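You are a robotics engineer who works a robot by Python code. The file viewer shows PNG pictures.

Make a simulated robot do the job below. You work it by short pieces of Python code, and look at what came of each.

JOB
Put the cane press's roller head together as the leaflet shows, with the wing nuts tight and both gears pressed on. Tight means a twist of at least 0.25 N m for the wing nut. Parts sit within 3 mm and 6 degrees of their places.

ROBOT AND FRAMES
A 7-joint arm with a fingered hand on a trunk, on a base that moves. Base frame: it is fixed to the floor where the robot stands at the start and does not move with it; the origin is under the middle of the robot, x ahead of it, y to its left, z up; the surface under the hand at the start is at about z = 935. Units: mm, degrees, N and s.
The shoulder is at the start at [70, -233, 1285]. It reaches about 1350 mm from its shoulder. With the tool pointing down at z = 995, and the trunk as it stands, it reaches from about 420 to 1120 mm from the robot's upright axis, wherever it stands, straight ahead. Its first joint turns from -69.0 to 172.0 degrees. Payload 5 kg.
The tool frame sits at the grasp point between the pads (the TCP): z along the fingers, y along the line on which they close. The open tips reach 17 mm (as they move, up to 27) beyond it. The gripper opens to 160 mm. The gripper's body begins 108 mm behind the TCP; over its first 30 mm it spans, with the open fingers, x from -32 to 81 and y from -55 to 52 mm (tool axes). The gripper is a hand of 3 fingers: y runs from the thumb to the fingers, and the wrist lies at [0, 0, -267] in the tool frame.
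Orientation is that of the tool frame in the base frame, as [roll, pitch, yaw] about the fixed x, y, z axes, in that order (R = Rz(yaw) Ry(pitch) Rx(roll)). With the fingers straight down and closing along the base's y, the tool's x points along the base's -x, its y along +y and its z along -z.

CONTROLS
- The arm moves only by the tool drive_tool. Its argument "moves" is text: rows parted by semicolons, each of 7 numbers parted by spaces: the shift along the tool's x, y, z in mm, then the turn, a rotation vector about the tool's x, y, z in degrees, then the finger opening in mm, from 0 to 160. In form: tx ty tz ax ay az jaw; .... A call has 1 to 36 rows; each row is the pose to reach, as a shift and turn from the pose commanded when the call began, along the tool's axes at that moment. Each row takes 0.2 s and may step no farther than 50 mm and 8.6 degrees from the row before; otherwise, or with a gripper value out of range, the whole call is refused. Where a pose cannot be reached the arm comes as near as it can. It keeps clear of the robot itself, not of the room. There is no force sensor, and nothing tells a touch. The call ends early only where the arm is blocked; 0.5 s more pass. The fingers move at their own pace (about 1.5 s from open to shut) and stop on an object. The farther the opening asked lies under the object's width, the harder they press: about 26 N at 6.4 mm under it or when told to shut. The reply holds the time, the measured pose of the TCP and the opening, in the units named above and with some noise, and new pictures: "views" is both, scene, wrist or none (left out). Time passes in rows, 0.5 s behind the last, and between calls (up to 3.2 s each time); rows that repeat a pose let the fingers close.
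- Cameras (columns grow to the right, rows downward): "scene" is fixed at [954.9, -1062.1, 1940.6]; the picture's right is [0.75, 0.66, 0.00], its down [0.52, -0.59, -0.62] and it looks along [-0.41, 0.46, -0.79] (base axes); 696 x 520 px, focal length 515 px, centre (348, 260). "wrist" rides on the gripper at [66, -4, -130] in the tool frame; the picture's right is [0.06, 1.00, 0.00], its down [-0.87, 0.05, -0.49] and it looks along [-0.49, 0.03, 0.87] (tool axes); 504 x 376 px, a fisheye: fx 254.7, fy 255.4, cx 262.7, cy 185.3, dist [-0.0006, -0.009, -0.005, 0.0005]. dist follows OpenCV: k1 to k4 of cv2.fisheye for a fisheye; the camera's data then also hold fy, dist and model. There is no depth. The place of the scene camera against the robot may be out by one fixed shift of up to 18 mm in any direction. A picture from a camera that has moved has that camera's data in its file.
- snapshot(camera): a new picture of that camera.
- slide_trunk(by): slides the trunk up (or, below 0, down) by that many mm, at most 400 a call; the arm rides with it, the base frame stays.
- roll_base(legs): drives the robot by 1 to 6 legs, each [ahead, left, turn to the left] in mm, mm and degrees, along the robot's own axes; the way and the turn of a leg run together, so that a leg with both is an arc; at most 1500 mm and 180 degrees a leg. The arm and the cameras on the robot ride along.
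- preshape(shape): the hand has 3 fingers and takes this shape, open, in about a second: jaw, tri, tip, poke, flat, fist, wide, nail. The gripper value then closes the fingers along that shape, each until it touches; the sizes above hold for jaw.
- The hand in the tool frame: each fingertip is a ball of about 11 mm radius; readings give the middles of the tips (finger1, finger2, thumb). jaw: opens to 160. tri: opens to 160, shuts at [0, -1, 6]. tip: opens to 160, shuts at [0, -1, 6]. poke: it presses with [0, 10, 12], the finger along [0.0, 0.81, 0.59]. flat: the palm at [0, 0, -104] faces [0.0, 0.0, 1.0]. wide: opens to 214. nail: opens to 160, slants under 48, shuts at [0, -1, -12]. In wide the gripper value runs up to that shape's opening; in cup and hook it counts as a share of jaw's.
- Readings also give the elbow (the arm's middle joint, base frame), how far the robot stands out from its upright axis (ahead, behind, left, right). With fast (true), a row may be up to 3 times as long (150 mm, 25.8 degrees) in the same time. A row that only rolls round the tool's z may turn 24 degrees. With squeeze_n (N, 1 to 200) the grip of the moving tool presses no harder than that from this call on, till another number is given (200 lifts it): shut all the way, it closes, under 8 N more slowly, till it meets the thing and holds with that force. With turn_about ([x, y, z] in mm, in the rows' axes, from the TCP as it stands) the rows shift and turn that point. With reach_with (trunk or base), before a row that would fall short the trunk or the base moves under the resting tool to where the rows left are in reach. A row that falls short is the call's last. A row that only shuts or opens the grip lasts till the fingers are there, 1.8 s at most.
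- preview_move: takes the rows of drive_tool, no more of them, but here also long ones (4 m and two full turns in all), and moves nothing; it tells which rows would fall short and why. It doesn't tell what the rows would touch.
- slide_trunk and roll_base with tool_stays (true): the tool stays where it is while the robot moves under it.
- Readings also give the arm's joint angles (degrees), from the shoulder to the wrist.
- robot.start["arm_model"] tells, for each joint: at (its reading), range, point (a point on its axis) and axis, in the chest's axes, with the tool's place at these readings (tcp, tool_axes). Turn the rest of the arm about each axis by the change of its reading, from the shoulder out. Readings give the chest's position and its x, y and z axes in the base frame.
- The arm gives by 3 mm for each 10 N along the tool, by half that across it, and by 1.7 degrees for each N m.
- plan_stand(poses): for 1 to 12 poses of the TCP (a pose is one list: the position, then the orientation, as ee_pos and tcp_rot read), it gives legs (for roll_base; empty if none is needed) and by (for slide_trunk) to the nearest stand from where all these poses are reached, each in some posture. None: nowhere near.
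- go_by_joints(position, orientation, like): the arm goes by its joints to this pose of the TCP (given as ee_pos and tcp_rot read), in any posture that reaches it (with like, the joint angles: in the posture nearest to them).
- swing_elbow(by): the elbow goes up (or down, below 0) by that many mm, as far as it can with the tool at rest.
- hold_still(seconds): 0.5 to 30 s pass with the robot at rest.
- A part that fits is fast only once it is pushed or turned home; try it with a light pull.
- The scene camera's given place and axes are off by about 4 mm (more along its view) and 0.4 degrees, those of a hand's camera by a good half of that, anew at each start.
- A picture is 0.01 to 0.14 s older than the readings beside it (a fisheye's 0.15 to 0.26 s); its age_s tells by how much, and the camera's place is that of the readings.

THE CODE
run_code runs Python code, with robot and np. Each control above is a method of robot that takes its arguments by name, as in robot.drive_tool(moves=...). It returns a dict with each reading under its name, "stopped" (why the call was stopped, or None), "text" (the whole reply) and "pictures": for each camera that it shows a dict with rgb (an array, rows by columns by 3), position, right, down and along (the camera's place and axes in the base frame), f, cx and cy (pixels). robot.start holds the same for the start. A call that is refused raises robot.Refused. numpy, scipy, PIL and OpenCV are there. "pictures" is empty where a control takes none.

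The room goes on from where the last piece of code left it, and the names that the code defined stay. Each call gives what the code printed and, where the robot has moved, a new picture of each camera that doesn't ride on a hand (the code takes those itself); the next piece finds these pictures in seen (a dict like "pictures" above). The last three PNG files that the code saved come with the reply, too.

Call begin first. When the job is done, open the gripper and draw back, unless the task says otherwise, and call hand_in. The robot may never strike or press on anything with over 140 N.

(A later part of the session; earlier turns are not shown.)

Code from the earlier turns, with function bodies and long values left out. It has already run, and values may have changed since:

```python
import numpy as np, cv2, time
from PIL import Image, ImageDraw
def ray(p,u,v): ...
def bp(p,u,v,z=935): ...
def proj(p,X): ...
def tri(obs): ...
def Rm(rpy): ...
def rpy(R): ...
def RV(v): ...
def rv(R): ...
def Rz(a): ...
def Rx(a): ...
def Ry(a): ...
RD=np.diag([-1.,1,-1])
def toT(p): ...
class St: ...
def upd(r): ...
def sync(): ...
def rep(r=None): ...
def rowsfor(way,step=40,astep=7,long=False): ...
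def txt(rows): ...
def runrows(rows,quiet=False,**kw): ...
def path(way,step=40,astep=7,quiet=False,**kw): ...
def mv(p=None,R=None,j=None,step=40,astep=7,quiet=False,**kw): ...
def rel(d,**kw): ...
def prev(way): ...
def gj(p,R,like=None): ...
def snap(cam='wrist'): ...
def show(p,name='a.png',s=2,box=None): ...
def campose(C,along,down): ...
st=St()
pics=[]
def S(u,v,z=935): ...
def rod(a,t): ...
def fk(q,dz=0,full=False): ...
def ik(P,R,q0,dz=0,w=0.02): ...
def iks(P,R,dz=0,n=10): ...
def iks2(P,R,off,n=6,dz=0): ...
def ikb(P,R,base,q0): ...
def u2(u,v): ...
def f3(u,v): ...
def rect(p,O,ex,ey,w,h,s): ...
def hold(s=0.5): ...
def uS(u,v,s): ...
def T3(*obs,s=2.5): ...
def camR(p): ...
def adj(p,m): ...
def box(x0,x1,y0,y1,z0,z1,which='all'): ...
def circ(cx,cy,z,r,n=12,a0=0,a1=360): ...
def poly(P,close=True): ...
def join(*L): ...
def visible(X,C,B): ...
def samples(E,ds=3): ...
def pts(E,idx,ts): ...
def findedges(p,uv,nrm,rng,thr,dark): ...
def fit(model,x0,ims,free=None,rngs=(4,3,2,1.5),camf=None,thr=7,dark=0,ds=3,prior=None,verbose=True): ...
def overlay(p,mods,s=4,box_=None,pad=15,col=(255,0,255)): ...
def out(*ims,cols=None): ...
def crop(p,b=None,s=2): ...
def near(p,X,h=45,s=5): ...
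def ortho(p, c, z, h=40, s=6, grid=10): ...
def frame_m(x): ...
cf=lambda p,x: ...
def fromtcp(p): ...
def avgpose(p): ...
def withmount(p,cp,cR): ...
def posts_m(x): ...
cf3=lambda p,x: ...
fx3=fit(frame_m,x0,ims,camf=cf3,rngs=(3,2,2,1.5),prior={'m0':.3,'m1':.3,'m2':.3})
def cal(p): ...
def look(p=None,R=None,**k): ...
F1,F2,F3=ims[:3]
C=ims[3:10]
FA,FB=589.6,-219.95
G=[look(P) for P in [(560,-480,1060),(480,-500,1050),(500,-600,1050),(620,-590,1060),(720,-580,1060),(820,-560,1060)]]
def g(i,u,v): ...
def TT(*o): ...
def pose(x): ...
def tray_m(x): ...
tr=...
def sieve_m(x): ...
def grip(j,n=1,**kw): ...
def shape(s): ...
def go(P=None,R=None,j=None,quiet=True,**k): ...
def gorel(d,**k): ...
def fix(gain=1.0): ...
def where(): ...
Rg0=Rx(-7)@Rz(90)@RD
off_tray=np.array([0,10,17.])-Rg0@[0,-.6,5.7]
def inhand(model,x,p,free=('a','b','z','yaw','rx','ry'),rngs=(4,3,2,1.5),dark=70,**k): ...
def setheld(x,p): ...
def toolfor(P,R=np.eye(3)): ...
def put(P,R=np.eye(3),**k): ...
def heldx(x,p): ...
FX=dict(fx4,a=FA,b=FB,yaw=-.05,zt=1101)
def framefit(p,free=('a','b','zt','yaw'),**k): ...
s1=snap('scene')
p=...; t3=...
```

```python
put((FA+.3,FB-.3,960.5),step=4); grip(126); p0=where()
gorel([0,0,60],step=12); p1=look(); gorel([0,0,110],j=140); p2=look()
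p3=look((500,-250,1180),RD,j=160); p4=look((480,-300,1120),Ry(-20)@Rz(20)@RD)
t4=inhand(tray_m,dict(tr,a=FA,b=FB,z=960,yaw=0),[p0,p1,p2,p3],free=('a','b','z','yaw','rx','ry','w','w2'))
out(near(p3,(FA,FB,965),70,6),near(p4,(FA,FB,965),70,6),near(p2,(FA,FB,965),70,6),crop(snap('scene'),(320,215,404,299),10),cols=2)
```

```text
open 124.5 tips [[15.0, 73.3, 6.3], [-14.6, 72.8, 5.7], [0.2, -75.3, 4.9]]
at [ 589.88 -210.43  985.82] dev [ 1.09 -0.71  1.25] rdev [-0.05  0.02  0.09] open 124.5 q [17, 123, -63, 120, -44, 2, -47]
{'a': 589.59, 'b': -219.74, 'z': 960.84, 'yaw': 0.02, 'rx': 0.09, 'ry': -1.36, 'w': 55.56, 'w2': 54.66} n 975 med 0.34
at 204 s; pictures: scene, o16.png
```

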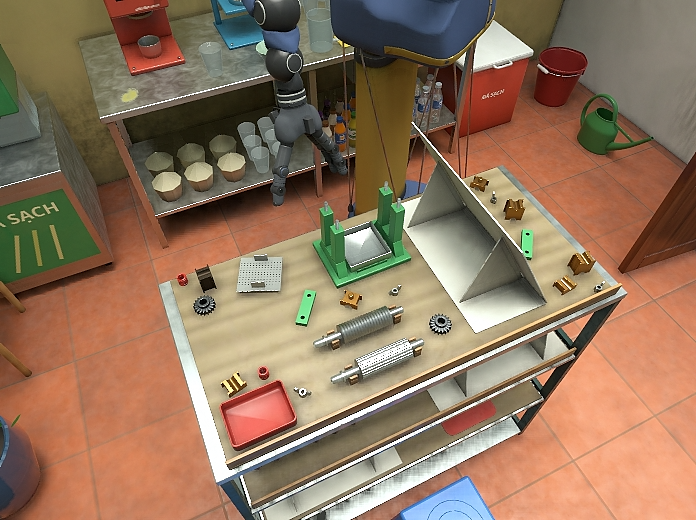

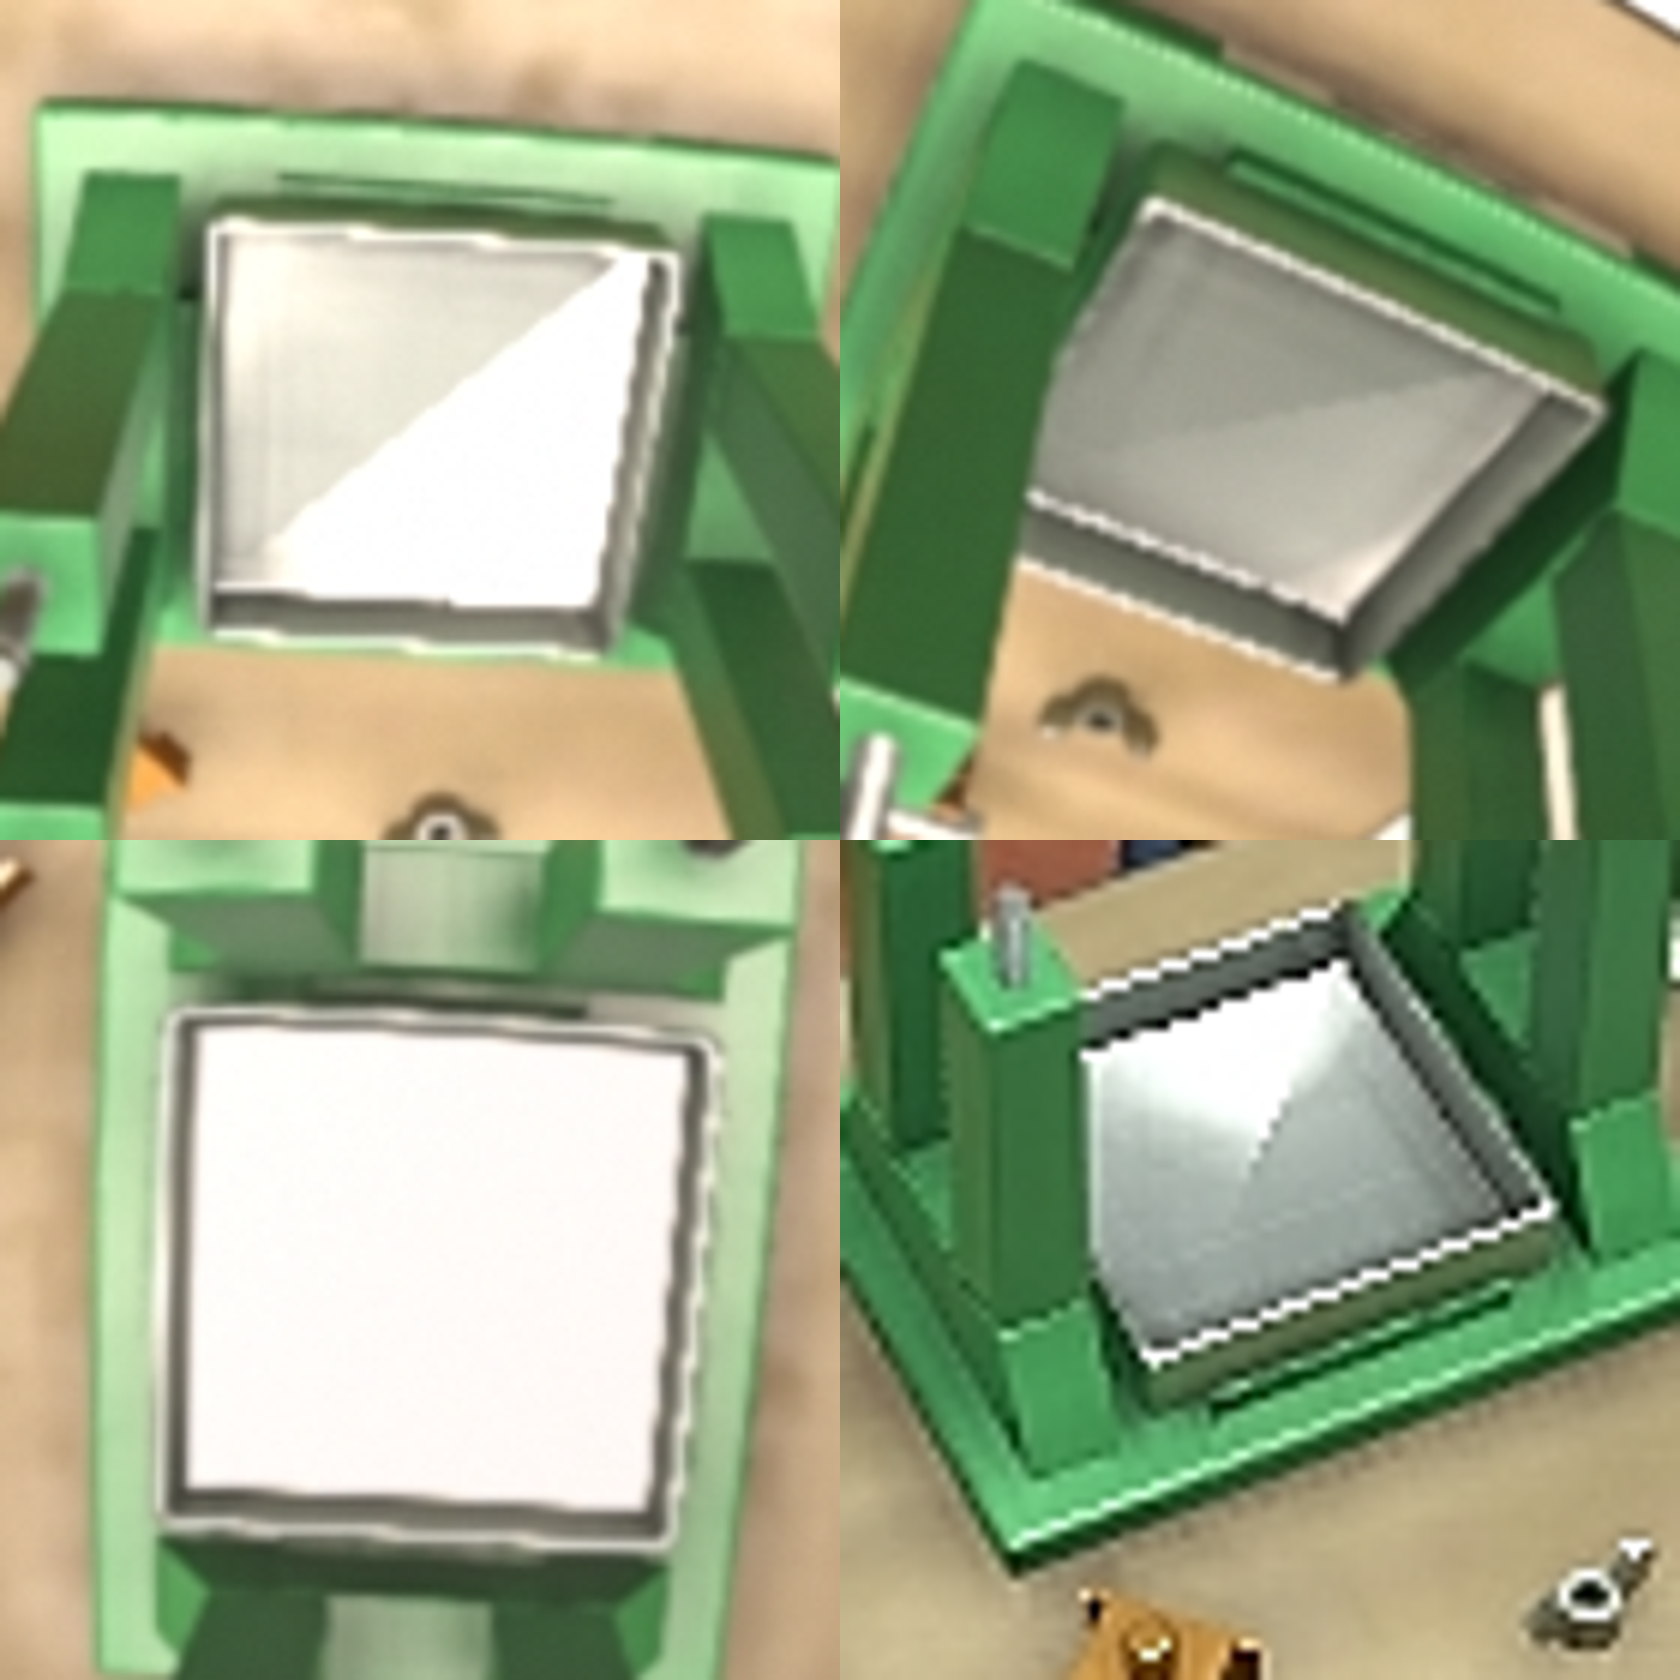

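```python
mv((560,-260,1180),RD,quiet=True)
p5=look((620,-220,1170),RD); mv(None,Rz(90)@RD,quiet=True); p6=look((640,-230,1150),Rz(175)@RD); p7=look((600,-330,1150),Rz(90)@RD)
def tray2_m(x):
    h=x['h'];w=x['w'];w2=x['w2'];t=x['t'];E=[];B=[]
    for s in(-1,1):
        for ww,ww2,z in [(w,w2,h),(w-t,w2-t,h),(w-x['t2'],w2-x['t2'],x['f'])]:
            E+=[((s*ww,-ww2+6,z),(s*ww,ww2-6,z)),((-ww+6,s*ww2,z),(ww-6,s*ww2,z))]
        B+=[(s*w,s*(w-t),-w2,w2,0,h),(-w,w,s*w2,s*(w2-t),0,h)]
    for sa in(-1,1):
        for sb in(-1,1): B.append((sa*16,sa*43,sb*62,sb*87,0,142))
    return (*join((E,B)),*pose(x))
tr2=fit(tray2_m,dict(tr,f=2,t2=2.4,rx=0,ry=0),[G[0],G[1],G[2],G[3],G[4],C[0]],rngs=(2,1.5,1.5,1.2))
t4=fit(tray2_m,dict(tr2,a=FA,b=FB,z=960,yaw=0),[p1,p2,p3,p4,p5,p6,p7],('a','b','z','yaw','rx','ry'),rngs=(2,1.5,1.5,1.2),dark=40)
for q in [p0,p1,p2,p3,p4,p5,p6,p7]: fit(tray2_m,t4,[q],('a','b','z','yaw','rx','ry'),rngs=(2,1.5,1.2),dark=40)
out(overlay(p6,[tray2_m(t4)],6),near(p6,(FA,FB,965),70,6))
```

```text
{'a': 690.59, 'b': -569.71, 'z': 944.67, 'yaw': -6.33, 'h': 20.74, 'w': 55.75, 'w2': 54.85, 't': 2.36, 'f': 4.97, 't2': 4.86, 'rx': -0.06, 'ry': 0.36} n 1830 med 0.33
{'a': 589.3, 'b': -219.95, 'z': 961.87, 'yaw': 0.03, 'rx': -0.82, 'ry': 0.16} n 2186 med 0.34
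{'a': 589.95, 'b': -220.92, 'z': 961.21, 'yaw': 0.11, 'rx': 0.21, 'ry': -1.0} n 356 med 0.33
{'a': 589.27, 'b': -219.79, 'z': 961.75, 'yaw': 0.02, 'rx': -0.58, 'ry': -0.12} n 374 med 0.22
{'a': 589.07, 'b': -219.5, 'z': 962.49, 'yaw': 0.1, 'rx': -0.87, 'ry': 0.58} n 374 med 0.21
{'a': 589.74, 'b': -220.18, 'z': 961.54, 'yaw': 0.14, 'rx': 0.37, 'ry': 0.14} n 341 med 0.31
{'a': 587.65, 'b': -221.25, 'z': 963.41, 'yaw': -0.45, 'rx': -1.53, 'ry': 0.59} n 238 med 0.32
{'a': 590.14, 'b': -220.23, 'z': 960.83, 'yaw': -0.09, 'rx': -0.44, 'ry': 0.28} n 374 med 0.22
{'a': 588.36, 'b': -219.86, 'z': 960.68, 'yaw': -0.16, 'rx': 0.21, 'ry': 0.11} n 332 med 0.31
{'a': 589.46, 'b': -220.65, 'z': 961.43, 'yaw': -0.03, 'rx': -0.66, 'ry': -0.82} n 174 med 0.3
at 218 s; pictures: scene, o17.png
```

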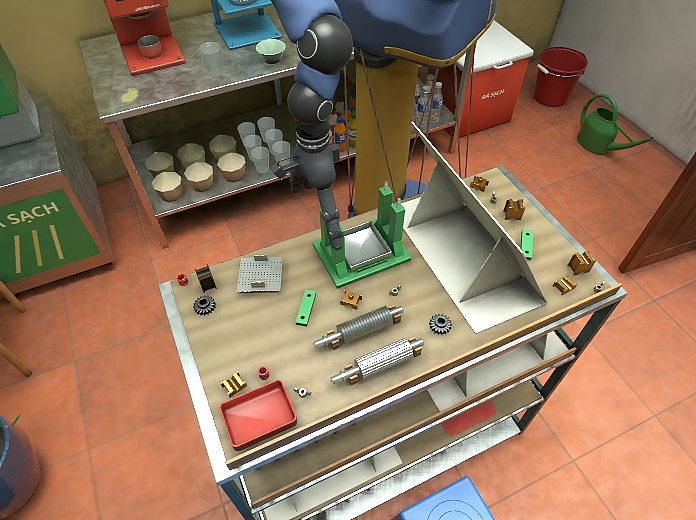

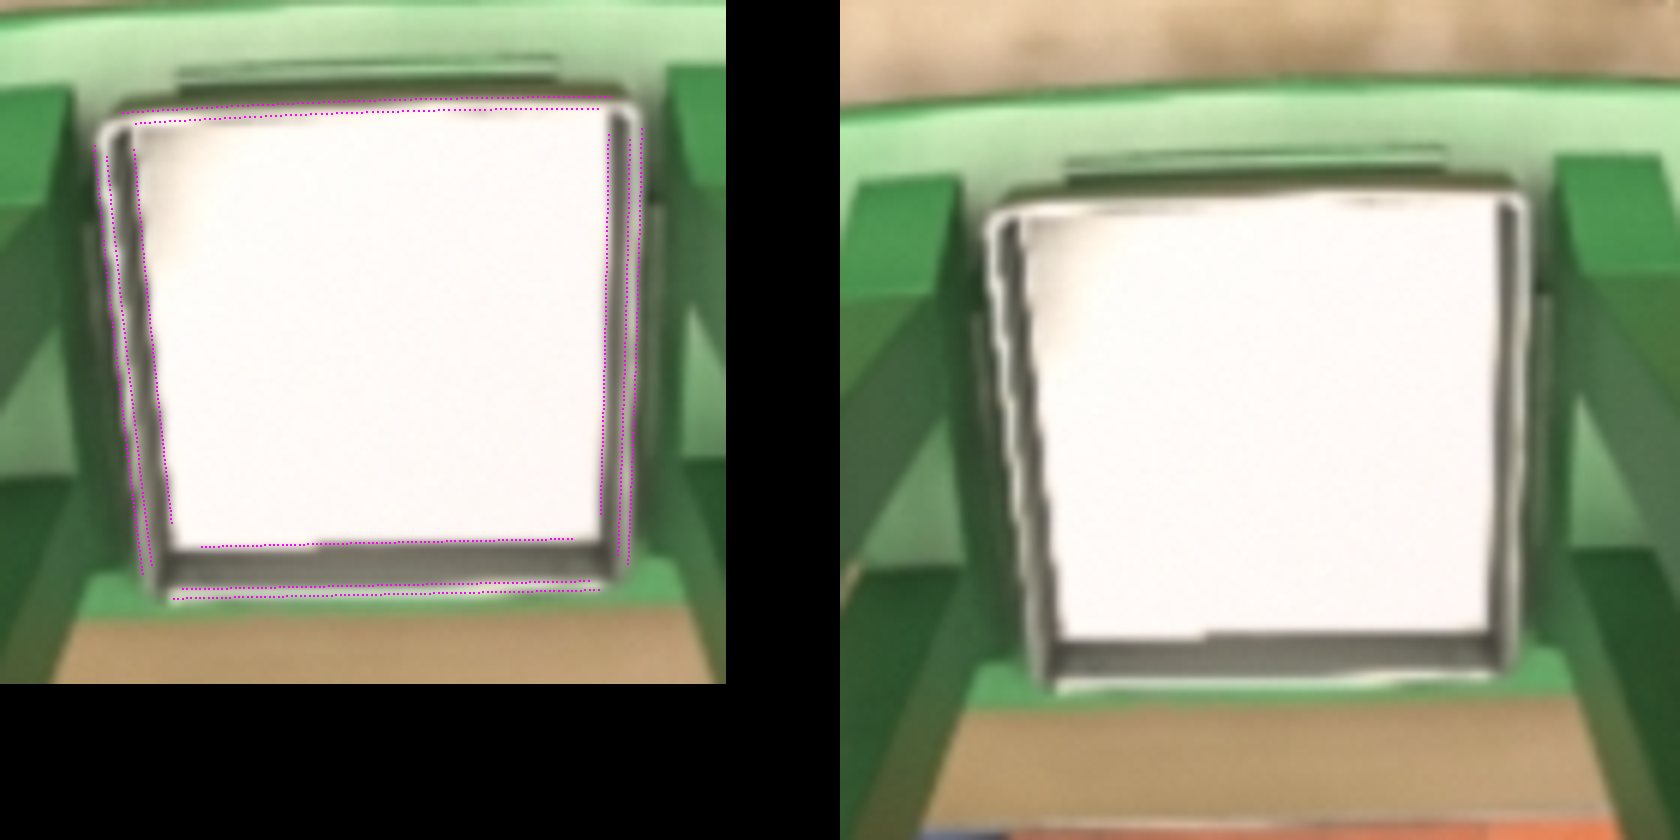

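```python
def prof(p,c,yaw,z,axis,lo,hi,span=25,ch=None):
    R=Rz(yaw);s=np.arange(lo,hi,.1);t=np.arange(-span,span,1.)
    e=R[:,axis];o=R[:,1-axis]
    X=np.array([c[0],c[1],z])+s[:,None,None]*e+t[None,:,None]*o
    uv=proj(p,X).astype(np.float32);V=cv2.remap(p['rgb'].astype(np.float32),uv[...,0],uv[...,1],cv2.INTER_CUBIC).mean(1)
    return s,(V.mean(1) if ch is None else V[:,ch])
def peak(s,v): return round(s[np.argmax(v)],1)
for nm,q,c,y,z in [('G4',G[4],(690.6,-569.7),-6.33,965.3),('G3',G[3],(690.6,-569.7),-6.33,965.3),('p1',p1,(FA,FB),0,982),('p2',p2,(FA,FB),0,982),('p5',p5,(FA,FB),0,982),('p6',p6,(FA,FB),0,982),('p3',p3,(FA,FB),0,982)]:
    o=[]
    for ax in(0,1):
        a=peak(*prof(q,c,y,z,ax,-57,-51.5,ch=2));b=peak(*prof(q,c,y,z,ax,51.5,57,ch=2));o.append((a,b,round(b-a,1)))
    print(nm,o)
from PIL import ImageDraw
def plot(curves,W_=900,H_=300):
    im=Image.new('RGB',(W_,H_),'white');d=ImageDraw.Draw(im);lo=min(c[0].min() for c in curves);hi=max(c[0].max() for c in curves)
    for x in range(int(np.ceil(lo)),int(hi)+1):
        X=(x-lo)/(hi-lo)*W_;d.line((X,0,X,H_),fill=(220,220,220));d.text((X,H_-12),str(x),fill=(0,0,0))
    for (s,v),col in zip(curves,['red','blue','green','black','orange','purple']): d.line(list(zip((s-lo)/(hi-lo)*W_,H_-v/255*H_)),fill=col)
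    return im
def four(q,c,y,z,lo,hi,span=20):
    cs=[]
    for ax in(0,1):
        s,v=prof(q,c,y,z,ax,-hi,-lo,span);cs.append((-s[::-1],v[::-1]));cs.append(prof(q,c,y,z,ax,lo,hi,span))
    return plot(cs)
out(four(F1,(FA,FB),0,959,50,66),four(C[0],(FA,FB),0,959,50,66),four(G[4],(690.6,-569.7),-6.33,965.3,46,62),four(p1,(FA,FB),0,982,46,62),four(G[0],(552.3,-469.35),-23.8,956,44,58,35),four(G[3],(552.3,-469.35),-23.8,956,44,58,35),cols=2)
```

```text
G4 [(np.float64(-54.6), np.float64(54.6), np.float64(109.2)), (np.float64(-53.4), np.float64(53.9), np.float64(107.3))]
G3 [(np.float64(-54.2), np.float64(55.5), np.float64(109.7)), (np.float64(-54.1), np.float64(53.4), np.float64(107.5))]
p1 [(np.float64(-55.1), np.float64(54.3), np.float64(109.4)), (np.float64(-53.3), np.float64(54.1), np.float64(107.4))]
p2 [(np.float64(-55.3), np.float64(54.4), np.float64(109.7)), (np.float64(-52.6), np.float64(54.4), np.float64(107.0))]
p5 [(np.float64(-53.8), np.float64(55.2), np.float64(109.0)), (np.float64(-53.5), np.float64(53.1), np.float64(106.6))]
p6 [(np.float64(-55.6), np.float64(51.5), np.float64(107.1)), (np.float64(-53.2), np.float64(53.4), np.float64(106.6))]
p3 [(np.float64(-53.9), np.float64(55.3), np.float64(109.2)), (np.float64(-53.9), np.float64(52.7), np.float64(106.6))]
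at 218 s; pictures: o18.png
```

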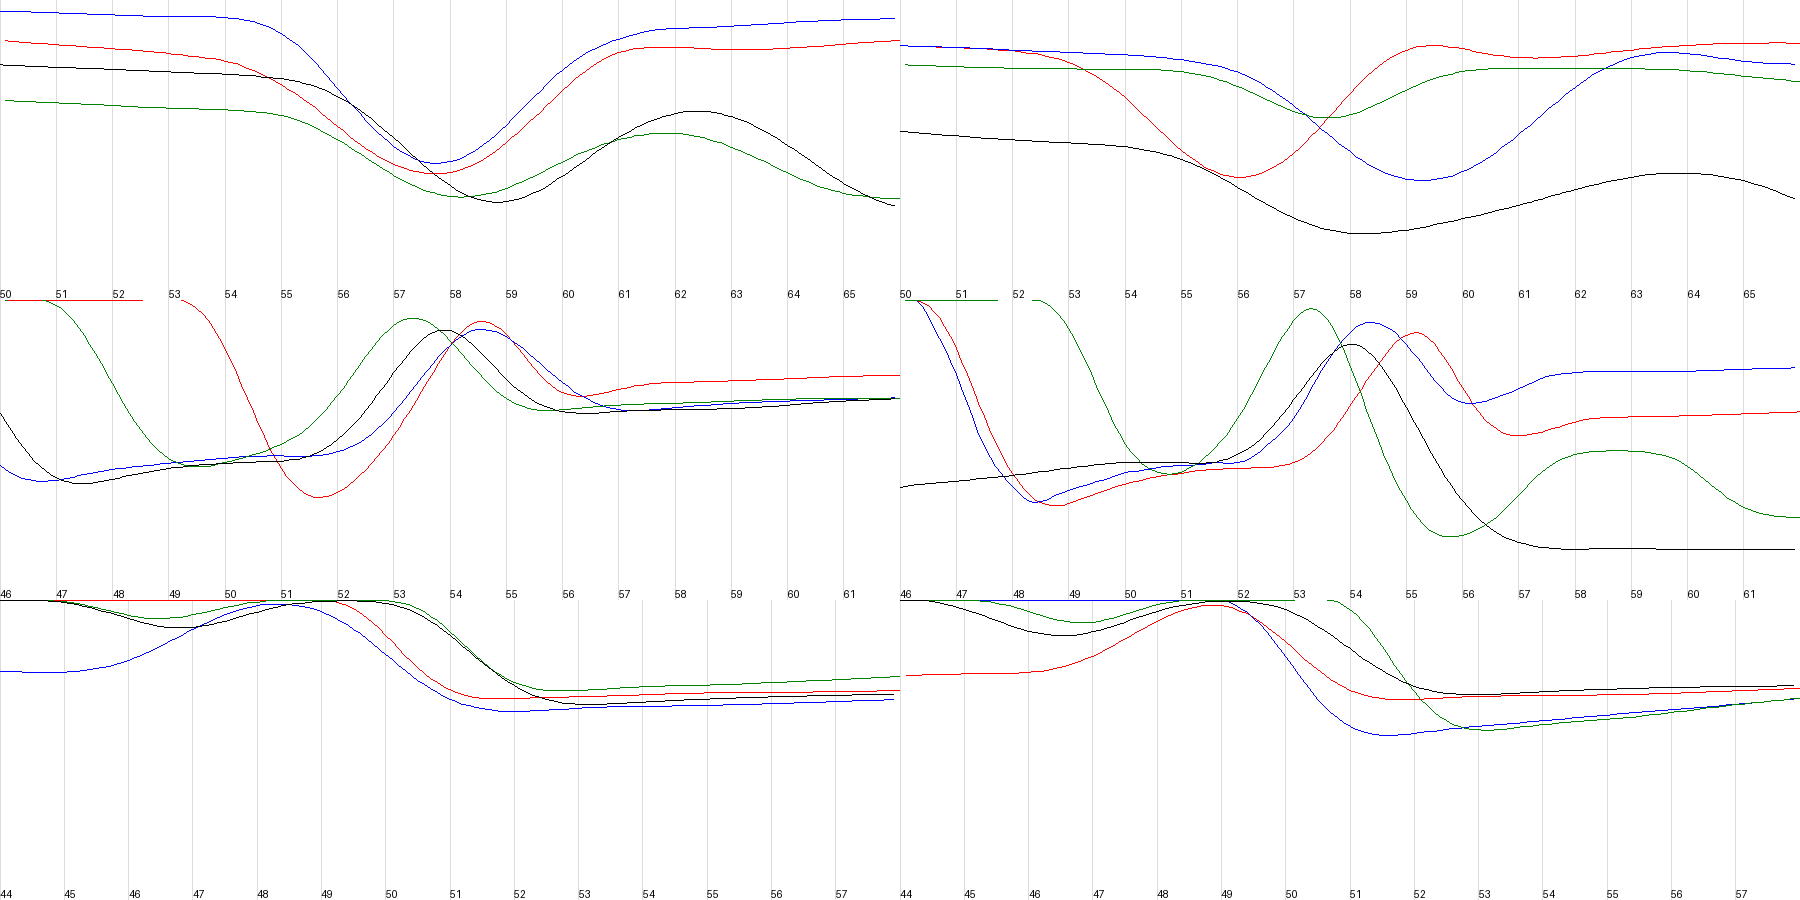

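```python
Pg=np.array([FA,FB,959.8])+off_tray
go((600,-330,1185),Rz(90)@RD); go((FA,Pg[1],1185),Rg0,128); go(Pg+[0,0,60],step=25); fix(); go(Pg,step=12); p=where()
grip(0,squeeze_n=18)
gorel([0,0,12],step=4); p=where(); t2=inhand(tray_m,dict(tr,a=FA,b=FB,yaw=0,z=972),p); setheld(t2,p)
put((FA,FB,1150),step=20); p=where()
put((690,-560,1150),Rz(-90)); put((690,-560,960),Rz(-90),step=25); p=fix(); t3=inhand(tray_m,heldx(tr,p),p)
out(overlay(p,[tray_m(t3)],2,(0,0,504,376)))
```

```text
fix off [-2.76  2.08  1.57] [-0.09  0.07 -0.13]
at [ 591.59 -209.86  982.93] dev [ 2.59 -0.61  0.47] rdev [ 0.02  0.13 -0.09] open 127.4 q [32, 119, -68, 119, -56, 1, -50]
open 107.6 tips [[14.9, 63.7, 7.0], [-15.3, 64.2, 6.2], [-0.2, -64.3, 4.9]]
at [ 590.09 -209.71  994.75] dev [ 1.09 -0.45  0.29] rdev [ 0.07  0.14 -0.13] open 106.9 q [32, 119, -67, 120, -56, 2, -50]
{'a': 590.06, 'b': -220.32, 'z': 971.38, 'yaw': 0.04, 'rx': -0.4, 'ry': 0.2} n 209 med 0.28
held at [ 7.71 -0.05 24.48] [-173.47   -0.04  -90.18]
at [ 590.58 -209.5  1172.92] dev [ 1.03  0.   -0.53] rdev [ 0.12 -0.12  0.18] open 106.8 q [33, 131, -53, 121, -66, 17, -52]
fix off [1.55 1.02 1.64] [-0.15 -0.05 -0.01]
{'a': 694.65, 'b': -561.19, 'z': 959.29, 'yaw': -89.79, 'rx': 1.14, 'ry': -0.07} n 245 med 0.25
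at 236 s; pictures: scene, o19.png
```

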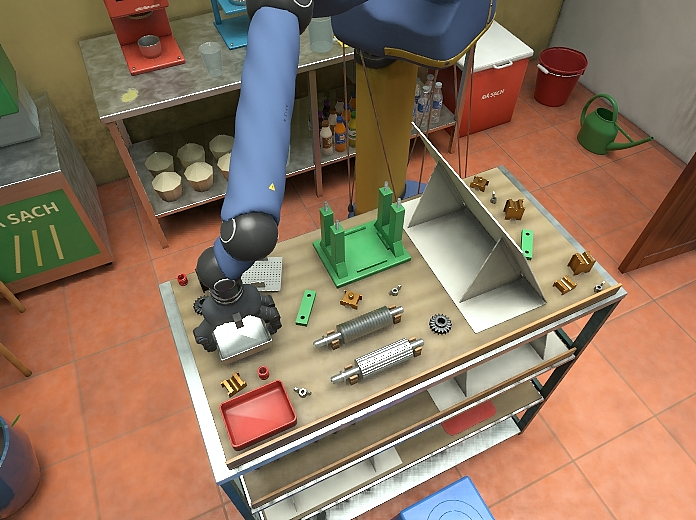

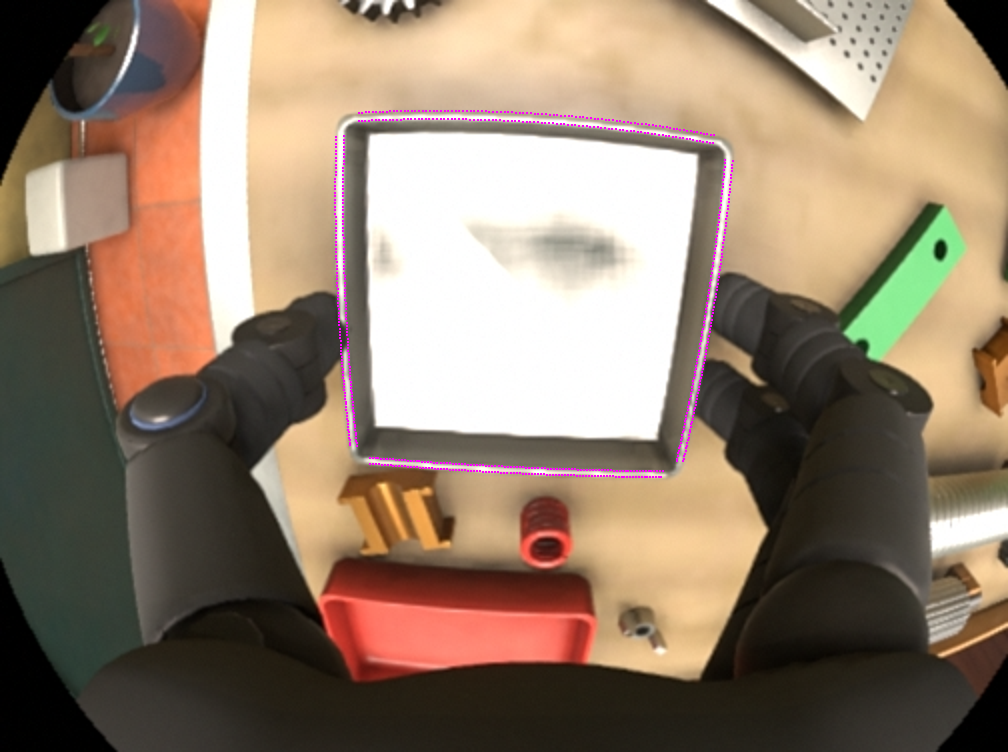

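```python
def settle(tol=.6,n=3,gain=.8,z=True):
    for i in range(n):
        p=look(); t,R=p['T']; d=t-st.gp; w=rv(R@st.gR.T)
        if not z: d[2]=0
        if np.abs(d[:2]).max()<tol and abs(d[2])<tol*1.5 or i==n-1: break
        st.off=st.off+gain*d; st.offR=RV(rv(st.offR)+.4*w); go()
    print('settled',i,'at',t,'dev',t-st.gp,'rdev',w,'off',st.off,'open',st.open); return p
put((688,-565,950),Rz(-90),step=8); settle(); put((688,-565,943),Rz(-90),step=4); p=where(); grip(128)
gorel([0,0,60],step=15)
Pg=np.array([688,-565,943])+off_tray
go(Pg+[0,0,60],Rg0); p=settle(1); t2=inhand(tray_m,dict(tr,a=688,b=-565,yaw=-90),p,free=('a','b','yaw'),dark=40)
Rt=Rz(t2['yaw']+90); Pg=np.array([t2['a'],t2['b'],943])+Rt@off_tray
go(Pg,Rt@Rg0,step=15); settle(); grip(0,squeeze_n=18)
gorel([0,0,30],step=10); p=where(); t2=inhand(tray_m,dict(t2,z=973),p); setheld(t2,p)
put((688,-565,1150),Rz(-90)); put((FA,FB,1150),Rz(-90)); put((FA,FB,1140),Rz(-90)); settle(1)
put((FA,FB,1040),Rz(-90),step=20); settle(1); put((FA,FB,970),Rz(-90),step=12); p=settle(.4); t3=inhand(tray_m,heldx(tr,p),p); framefit(p,('a','b','yaw'))
out(overlay(p,[tray_m(t3)],2,(0,0,504,376)))
```

```text
settled 2 at [ 697.82 -564.67  973.02] dev [-0.63  0.29 -0.43] rdev [0.02 0.   0.1 ] off [-0.3   0.74  3.37] open 106.4
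at [ 697.73 -564.95  968.27] dev [-0.71  0.01  1.82] rdev [0.05 0.01 0.11] open 105.7 q [13, 103, -66, 54, -58, 39, -5]
open 126.7 tips [[15.3, 73.4, 6.6], [-15.4, 73.9, 5.5], [0.5, -76.3, 5.9]]
settled 1 at [ 688.02 -554.83 1026.09] dev [ 0.62 -0.53  0.43] rdev [-0.06 -0.01  0.11] off [-0.64  2.25  2.47] open 126.7
{'a': 687.85, 'b': -564.58, 'yaw': -90.02} n 263 med 0.24
settled 0 at [ 687.68 -553.85  965.72] dev [0.42 0.03 0.06] rdev [-0.1  -0.06  0.14] off [-0.64  2.25  2.47] open 126.7
open 102.0 tips [[14.5, 61.6, 6.1], [-15.1, 60.9, 5.6], [0.5, -66.1, 4.8]]
at [ 687.65 -553.82  995.27] dev [ 0.4   0.07 -0.39] rdev [-0.09 -0.08  0.1 ] open 101.8 q [2, 116, -73, 74, -26, 34, -68]
{'a': 688.52, 'b': -565.1, 'z': 971.34, 'yaw': -90.28, 'rx': 0.22, 'ry': 1.45} n 200 med 0.19
held at [ 8.24 -0.82 25.14] [-179.91   -8.54    0.36]
settled 0 at [ 588.14 -208.28 1162.57] dev [-0.63 -0.21 -1.07] rdev [ 0.06  0.21 -0.17] off [-0.64  2.25  2.47] open 101.2
settled 0 at [ 588.55 -208.77 1063.71] dev [-0.22 -0.7   0.07] rdev [ 0.04  0.24 -0.22] off [-0.64  2.25  2.47] open 101.2
settled 2 at [ 588.6  -208.72  994.6 ] dev [-0.16 -0.65  0.95] rdev [-0.09 -0.05  0.27] off [-0.32  1.23  1.84] open 101.2
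{'a': 590.8, 'b': -219.57, 'z': 972.87, 'yaw': -89.97, 'rx': 0.53, 'ry': 1.27} n 220 med 0.43
{'a': 589.56, 'b': -220.72, 'yaw': -0.03} n 146 med 0.25
at 267 s; pictures: scene, o20.png
```

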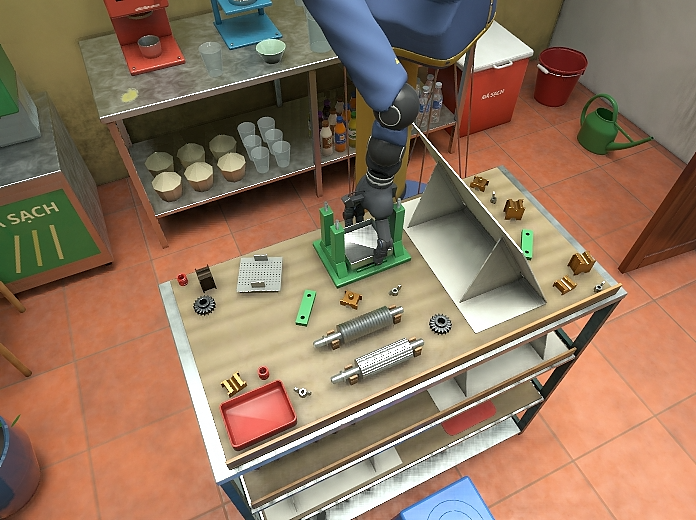

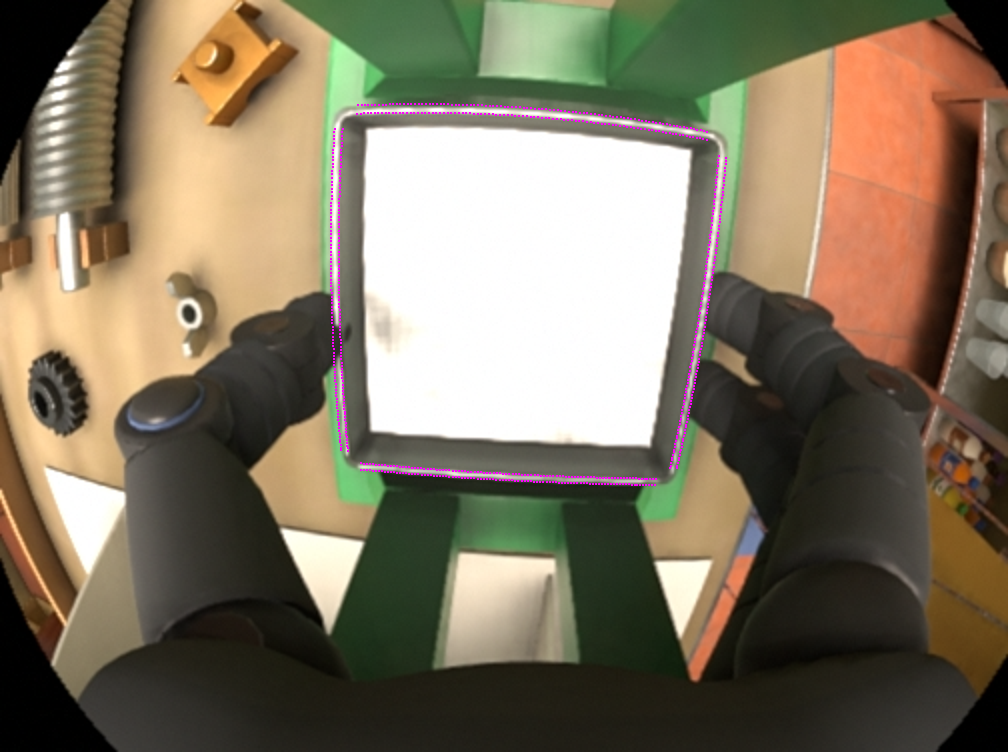

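```python
t3=fit(tray2_m,dict(tr2,a=FA,b=FB,z=972,yaw=-90,rx=0,ry=1),[p],('a','b','z','yaw','rx','ry'),rngs=(3,2,1.5,1.2),dark=40)
for ax in(0,1): print(peak(*prof(p,(FA,FB),0,t3['z']+20.7,ax,-58,-51.5,ch=2)),peak(*prof(p,(FA,FB),0,t3['z']+20.7,ax,51.5,58,ch=2)))
setheld(t3,p)
for z in (968,963,960):
    put((FA,FB,z),Rz(-90),step=4); p=where(); t3=fit(tray2_m,heldx(tr2,p),[p],('a','b','z','yaw','rx','ry'),rngs=(2,1.5,1.2),dark=40)
```

```text
{'a': 589.88, 'b': -219.92, 'z': 972.66, 'yaw': -89.84, 'rx': 4.46, 'ry': 0.56} n 305 med 0.53
-52.9 55.5
-54.5 55.9
held at [ 7.79 -1.19 23.37] [-175.52   -9.19    0.45]
at [ 590.13 -208.26  990.65] dev [0.07 0.27 0.79] rdev [ 0.12 -0.32  0.14] open 101.2 q [15, 121, -58, 119, -51, 5, -48]
{'a': 589.77, 'b': -219.77, 'z': 969.19, 'yaw': -89.66, 'rx': 2.27, 'ry': -0.01} n 306 med 0.52
at [ 589.57 -207.95  985.86] dev [-0.48  0.58  0.99] rdev [ 0.04 -0.42  0.03] open 101.2 q [15, 120, -59, 119, -51, 5, -48]
{'a': 589.11, 'b': -219.39, 'z': 964.51, 'yaw': -89.77, 'rx': 2.33, 'ry': -0.15} n 298 med 0.42
at [ 589.44 -208.69  984.65] dev [-0.61 -0.15  2.79] rdev [ 0.07 -0.93 -0.01] open 101.3 q [15, 120, -59, 119, -50, 4, -48]
{'a': 589.15, 'b': -220.11, 'z': 963.09, 'yaw': -89.92, 'rx': 2.3, 'ry': 0.2} n 299 med 0.45
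at 270 s; pictures: scene
```

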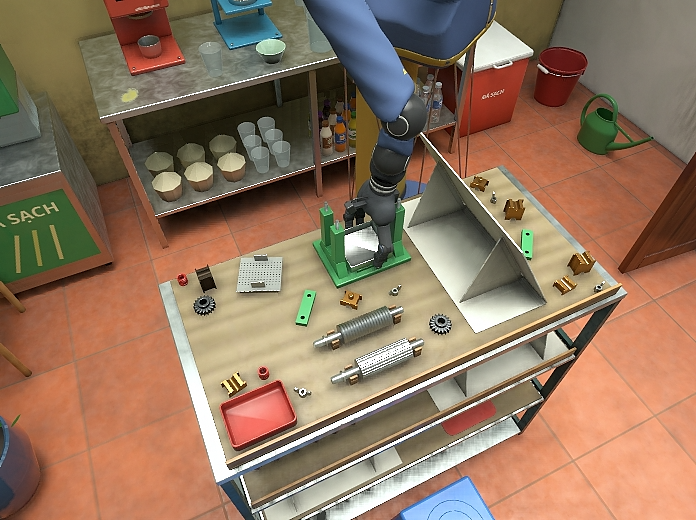

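```python
put((FA,FB,965),Rz(-90),step=4); p=where()
out(overlay(p,[tray2_m(heldx(tr2,p))],4),crop(p,(150,30,390,270),4))
q=pics[p['id']-4]; print(q['T'][0])
```

```text
at [ 589.33 -208.53  985.96] dev [-0.72  0.   -0.9 ] rdev [ 0.04 -0.4   0.11] open 101.2 q [15, 120, -59, 119, -51, 5, -48]
[ 588.6  -208.72  994.6 ]
at 272 s; pictures: scene, o21.png
```

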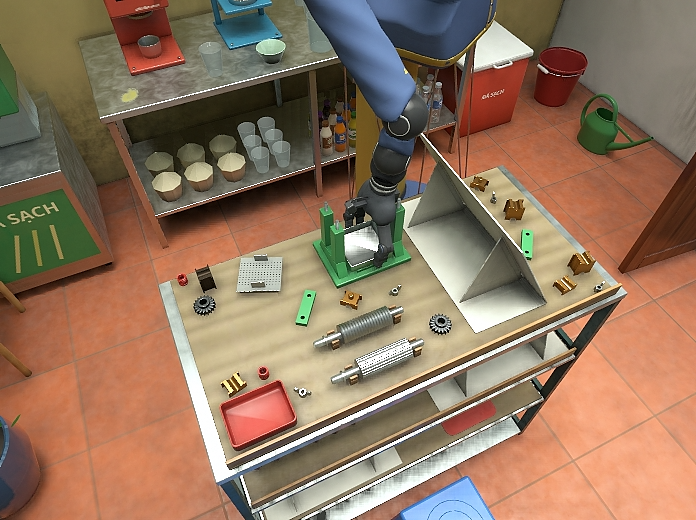

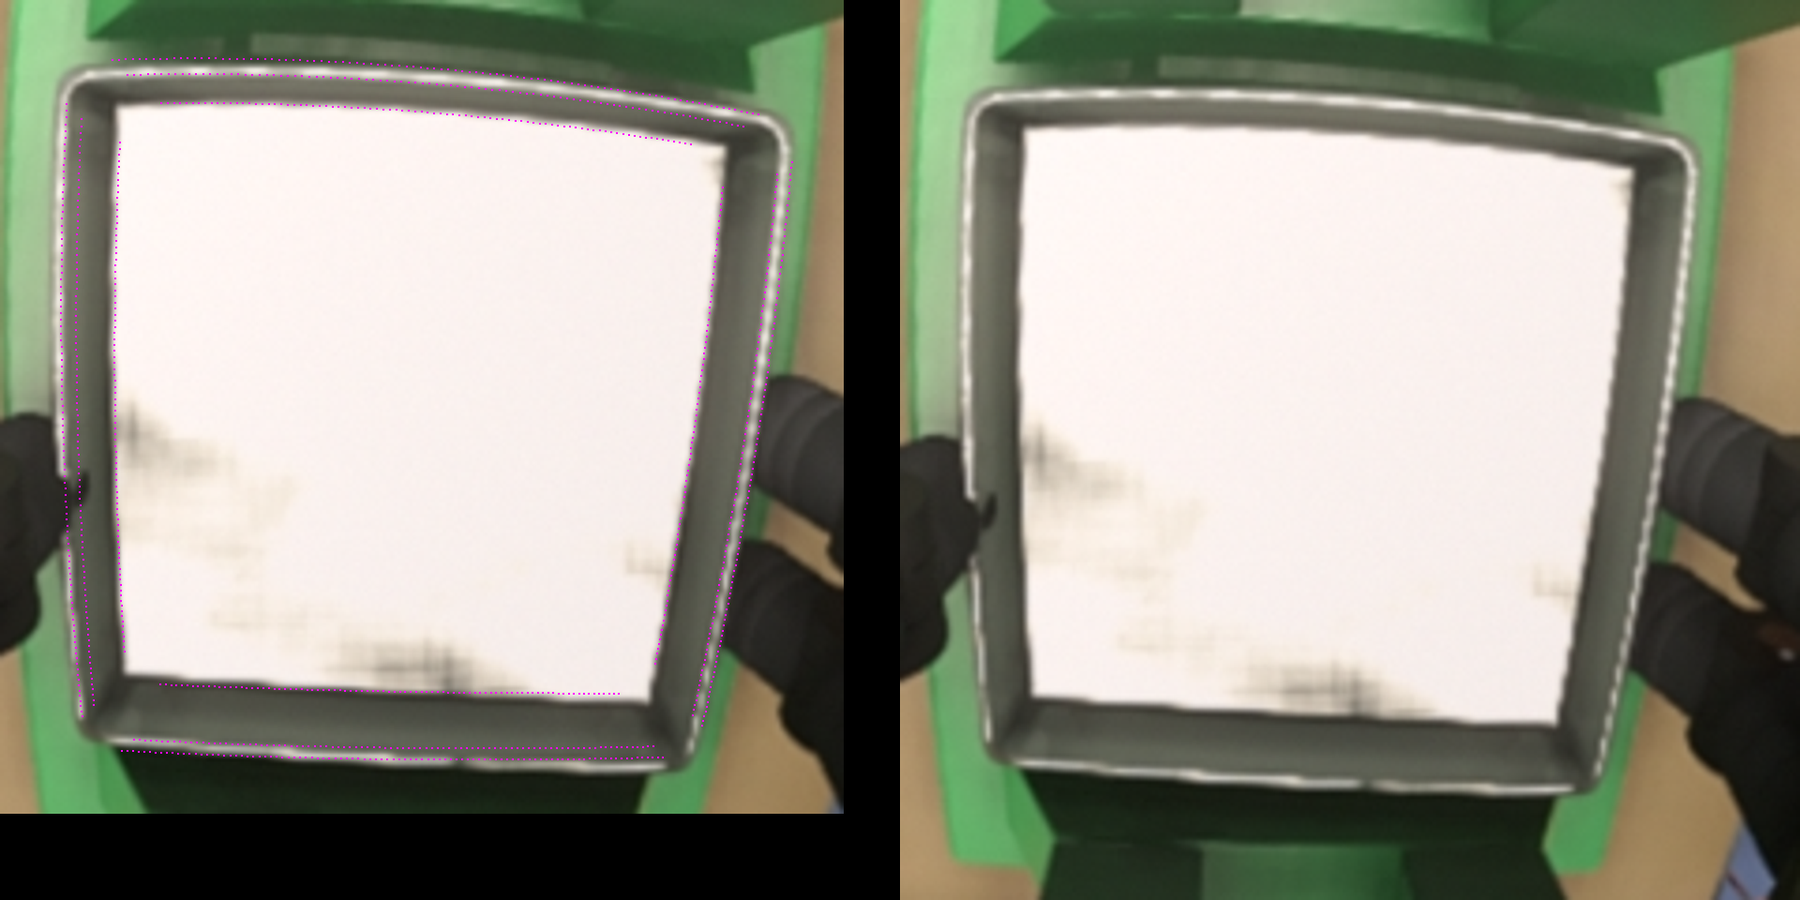

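```python
go((FA,FB+11,994),Rg0,step=4); p=settle(.5)
def tray3_m(x):
    w=x['w']-x['t2'];w2=x['w2']-x['t2'];E=[]
    for s in(-1,1): E+=[((s*w,-w2+3,x['f']),(s*w,w2-3,x['f'])),((-w+3,s*w2,x['f']),(w-3,s*w2,x['f']))]
    return (*join((E,[])),*pose(x))
y=fit(tray3_m,dict(tr2,a=FA,b=FB,z=972,yaw=-90,rx=0,ry=0),[p],('a','b','z','yaw'),rngs=(4,3,2,1.5),dark=40)
fit(tray3_m,y,[p],('a','b','z','yaw','rx','ry'),rngs=(2,1.5),dark=40)
for ax in(0,1): print(peak(*prof(p,(FA,FB),0,992,ax,-58,-51.5,ch=2)),peak(*prof(p,(FA,FB),0,992,ax,51.5,58,ch=2)))
framefit(p,('a','b','yaw'))
out(overlay(p,[tray2_m(y)],4))
```

```text
settled 1 at [ 589.16 -208.94  993.76] dev [-0.44  0.01 -0.24] rdev [-0.01  0.02  0.06] off [-0.96  2.46  1.81] open 101.2
{'a': 591.56, 'b': -219.59, 'z': 972.76, 'yaw': -90.05} n 128 med 0.38
{'a': 591.27, 'b': -219.75, 'z': 971.64, 'yaw': -90.24, 'rx': 0.42, 'ry': 2.35} n 130 med 0.15
-52.5 55.8
-54.4 57.0
{'a': 590.3, 'b': -220.2, 'yaw': 0.01} n 121 med 0.17
at 274 s; pictures: scene, o22.png
```

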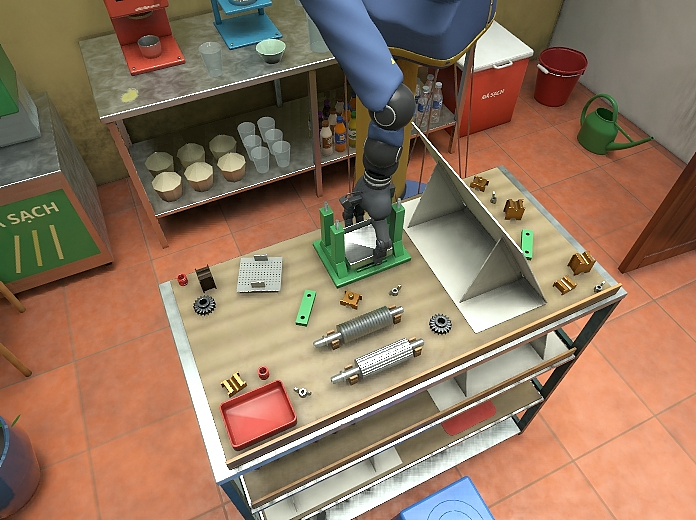

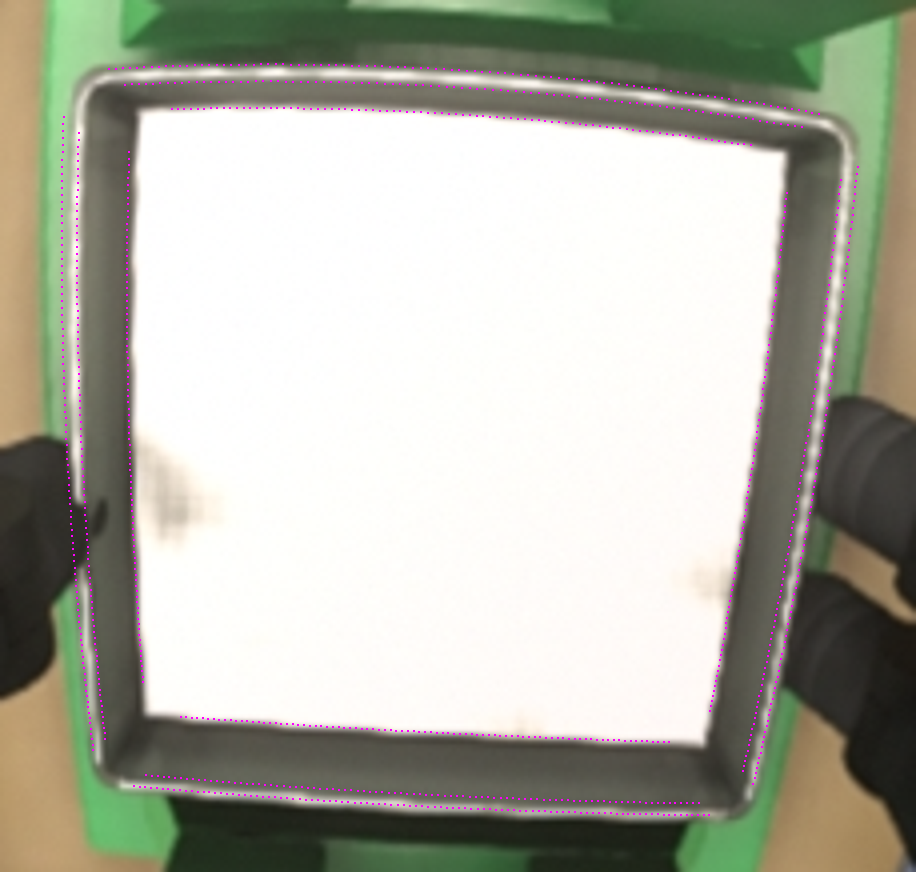

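```python
y=fit(tray3_m,y,[p],('a','b','z','yaw','rx','ry'),rngs=(2,1.5),dark=40); y['ry']=1.8; y['rx']=0; setheld(y,p)
for z in (968,963,960.5):
    put((FA+.5,FB-.2,z),Rz(-90),step=4); p=where(); t3=fit(tray3_m,heldx(tr2,p),[p],('a','b','z','yaw','rx','ry'),rngs=(2,1.5,1.2),dark=40)
grip(124); p0=where(); gorel([0,0,60],step=12); p1=look(); gorel([0,0,120],j=140); p2=look()
p3=look((520,-250,1180),RD,j=160)
t4=fit(tray2_m,dict(tr2,a=FA,b=FB,z=961,yaw=-90),[p0,p1,p2,p3],('a','b','z','yaw','rx','ry'),rngs=(2,1.5,1.5,1.2),dark=40)
out(near(p3,(FA,FB,965),70,6),near(p2,(FA,FB,965),70,6))
```

```text
{'a': 591.27, 'b': -219.75, 'z': 971.64, 'yaw': -90.24, 'rx': 0.42, 'ry': 2.35} n 130 med 0.15
held at [ 8.03 -2.11 23.28] [179.98  -8.81   0.3 ]
at [ 587.26 -208.08  988.86] dev [-0.68  0.58 -0.92] rdev [ 0.21 -0.02  0.15] open 101.2 q [18, 122, -62, 121, -46, 1, -47]
{'a': 589.47, 'b': -219.46, 'z': 967.06, 'yaw': -89.86, 'rx': 0.34, 'ry': 0.82} n 130 med 0.17
at [ 585.81 -208.1   984.32] dev [-2.13  0.56 -0.45] rdev [0.24 0.02 0.28] open 101.2 q [18, 122, -62, 121, -46, 1, -47]
{'a': 588.05, 'b': -219.46, 'z': 962.52, 'yaw': -89.74, 'rx': 0.31, 'ry': 0.89} n 130 med 0.17
at [ 587.23 -209.15  983.17] dev [-0.71 -0.49  0.89] rdev [0.33 0.24 0.34] open 101.2 q [17, 122, -62, 121, -46, 1, -48]
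{'a': 589.35, 'b': -220.46, 'z': 961.42, 'yaw': -89.66, 'rx': 0.11, 'ry': 1.03} n 130 med 0.17
open 124.7 tips [[14.4, 72.6, 6.4], [-15.5, 72.3, 6.6], [-0.4, -74.1, 4.9]]
at [ 586.82 -208.74  981.91] dev [-1.12 -0.08 -0.36] rdev [ 0.22 -0.02  0.31] open 124.8 q [18, 122, -63, 121, -46, 1, -47]
{'a': 588.5, 'b': -219.58, 'z': 960.92, 'yaw': -89.68, 'rx': 0.06, 'ry': -0.19} n 1359 med 0.39
at 288 s; pictures: scene, o23.png
```

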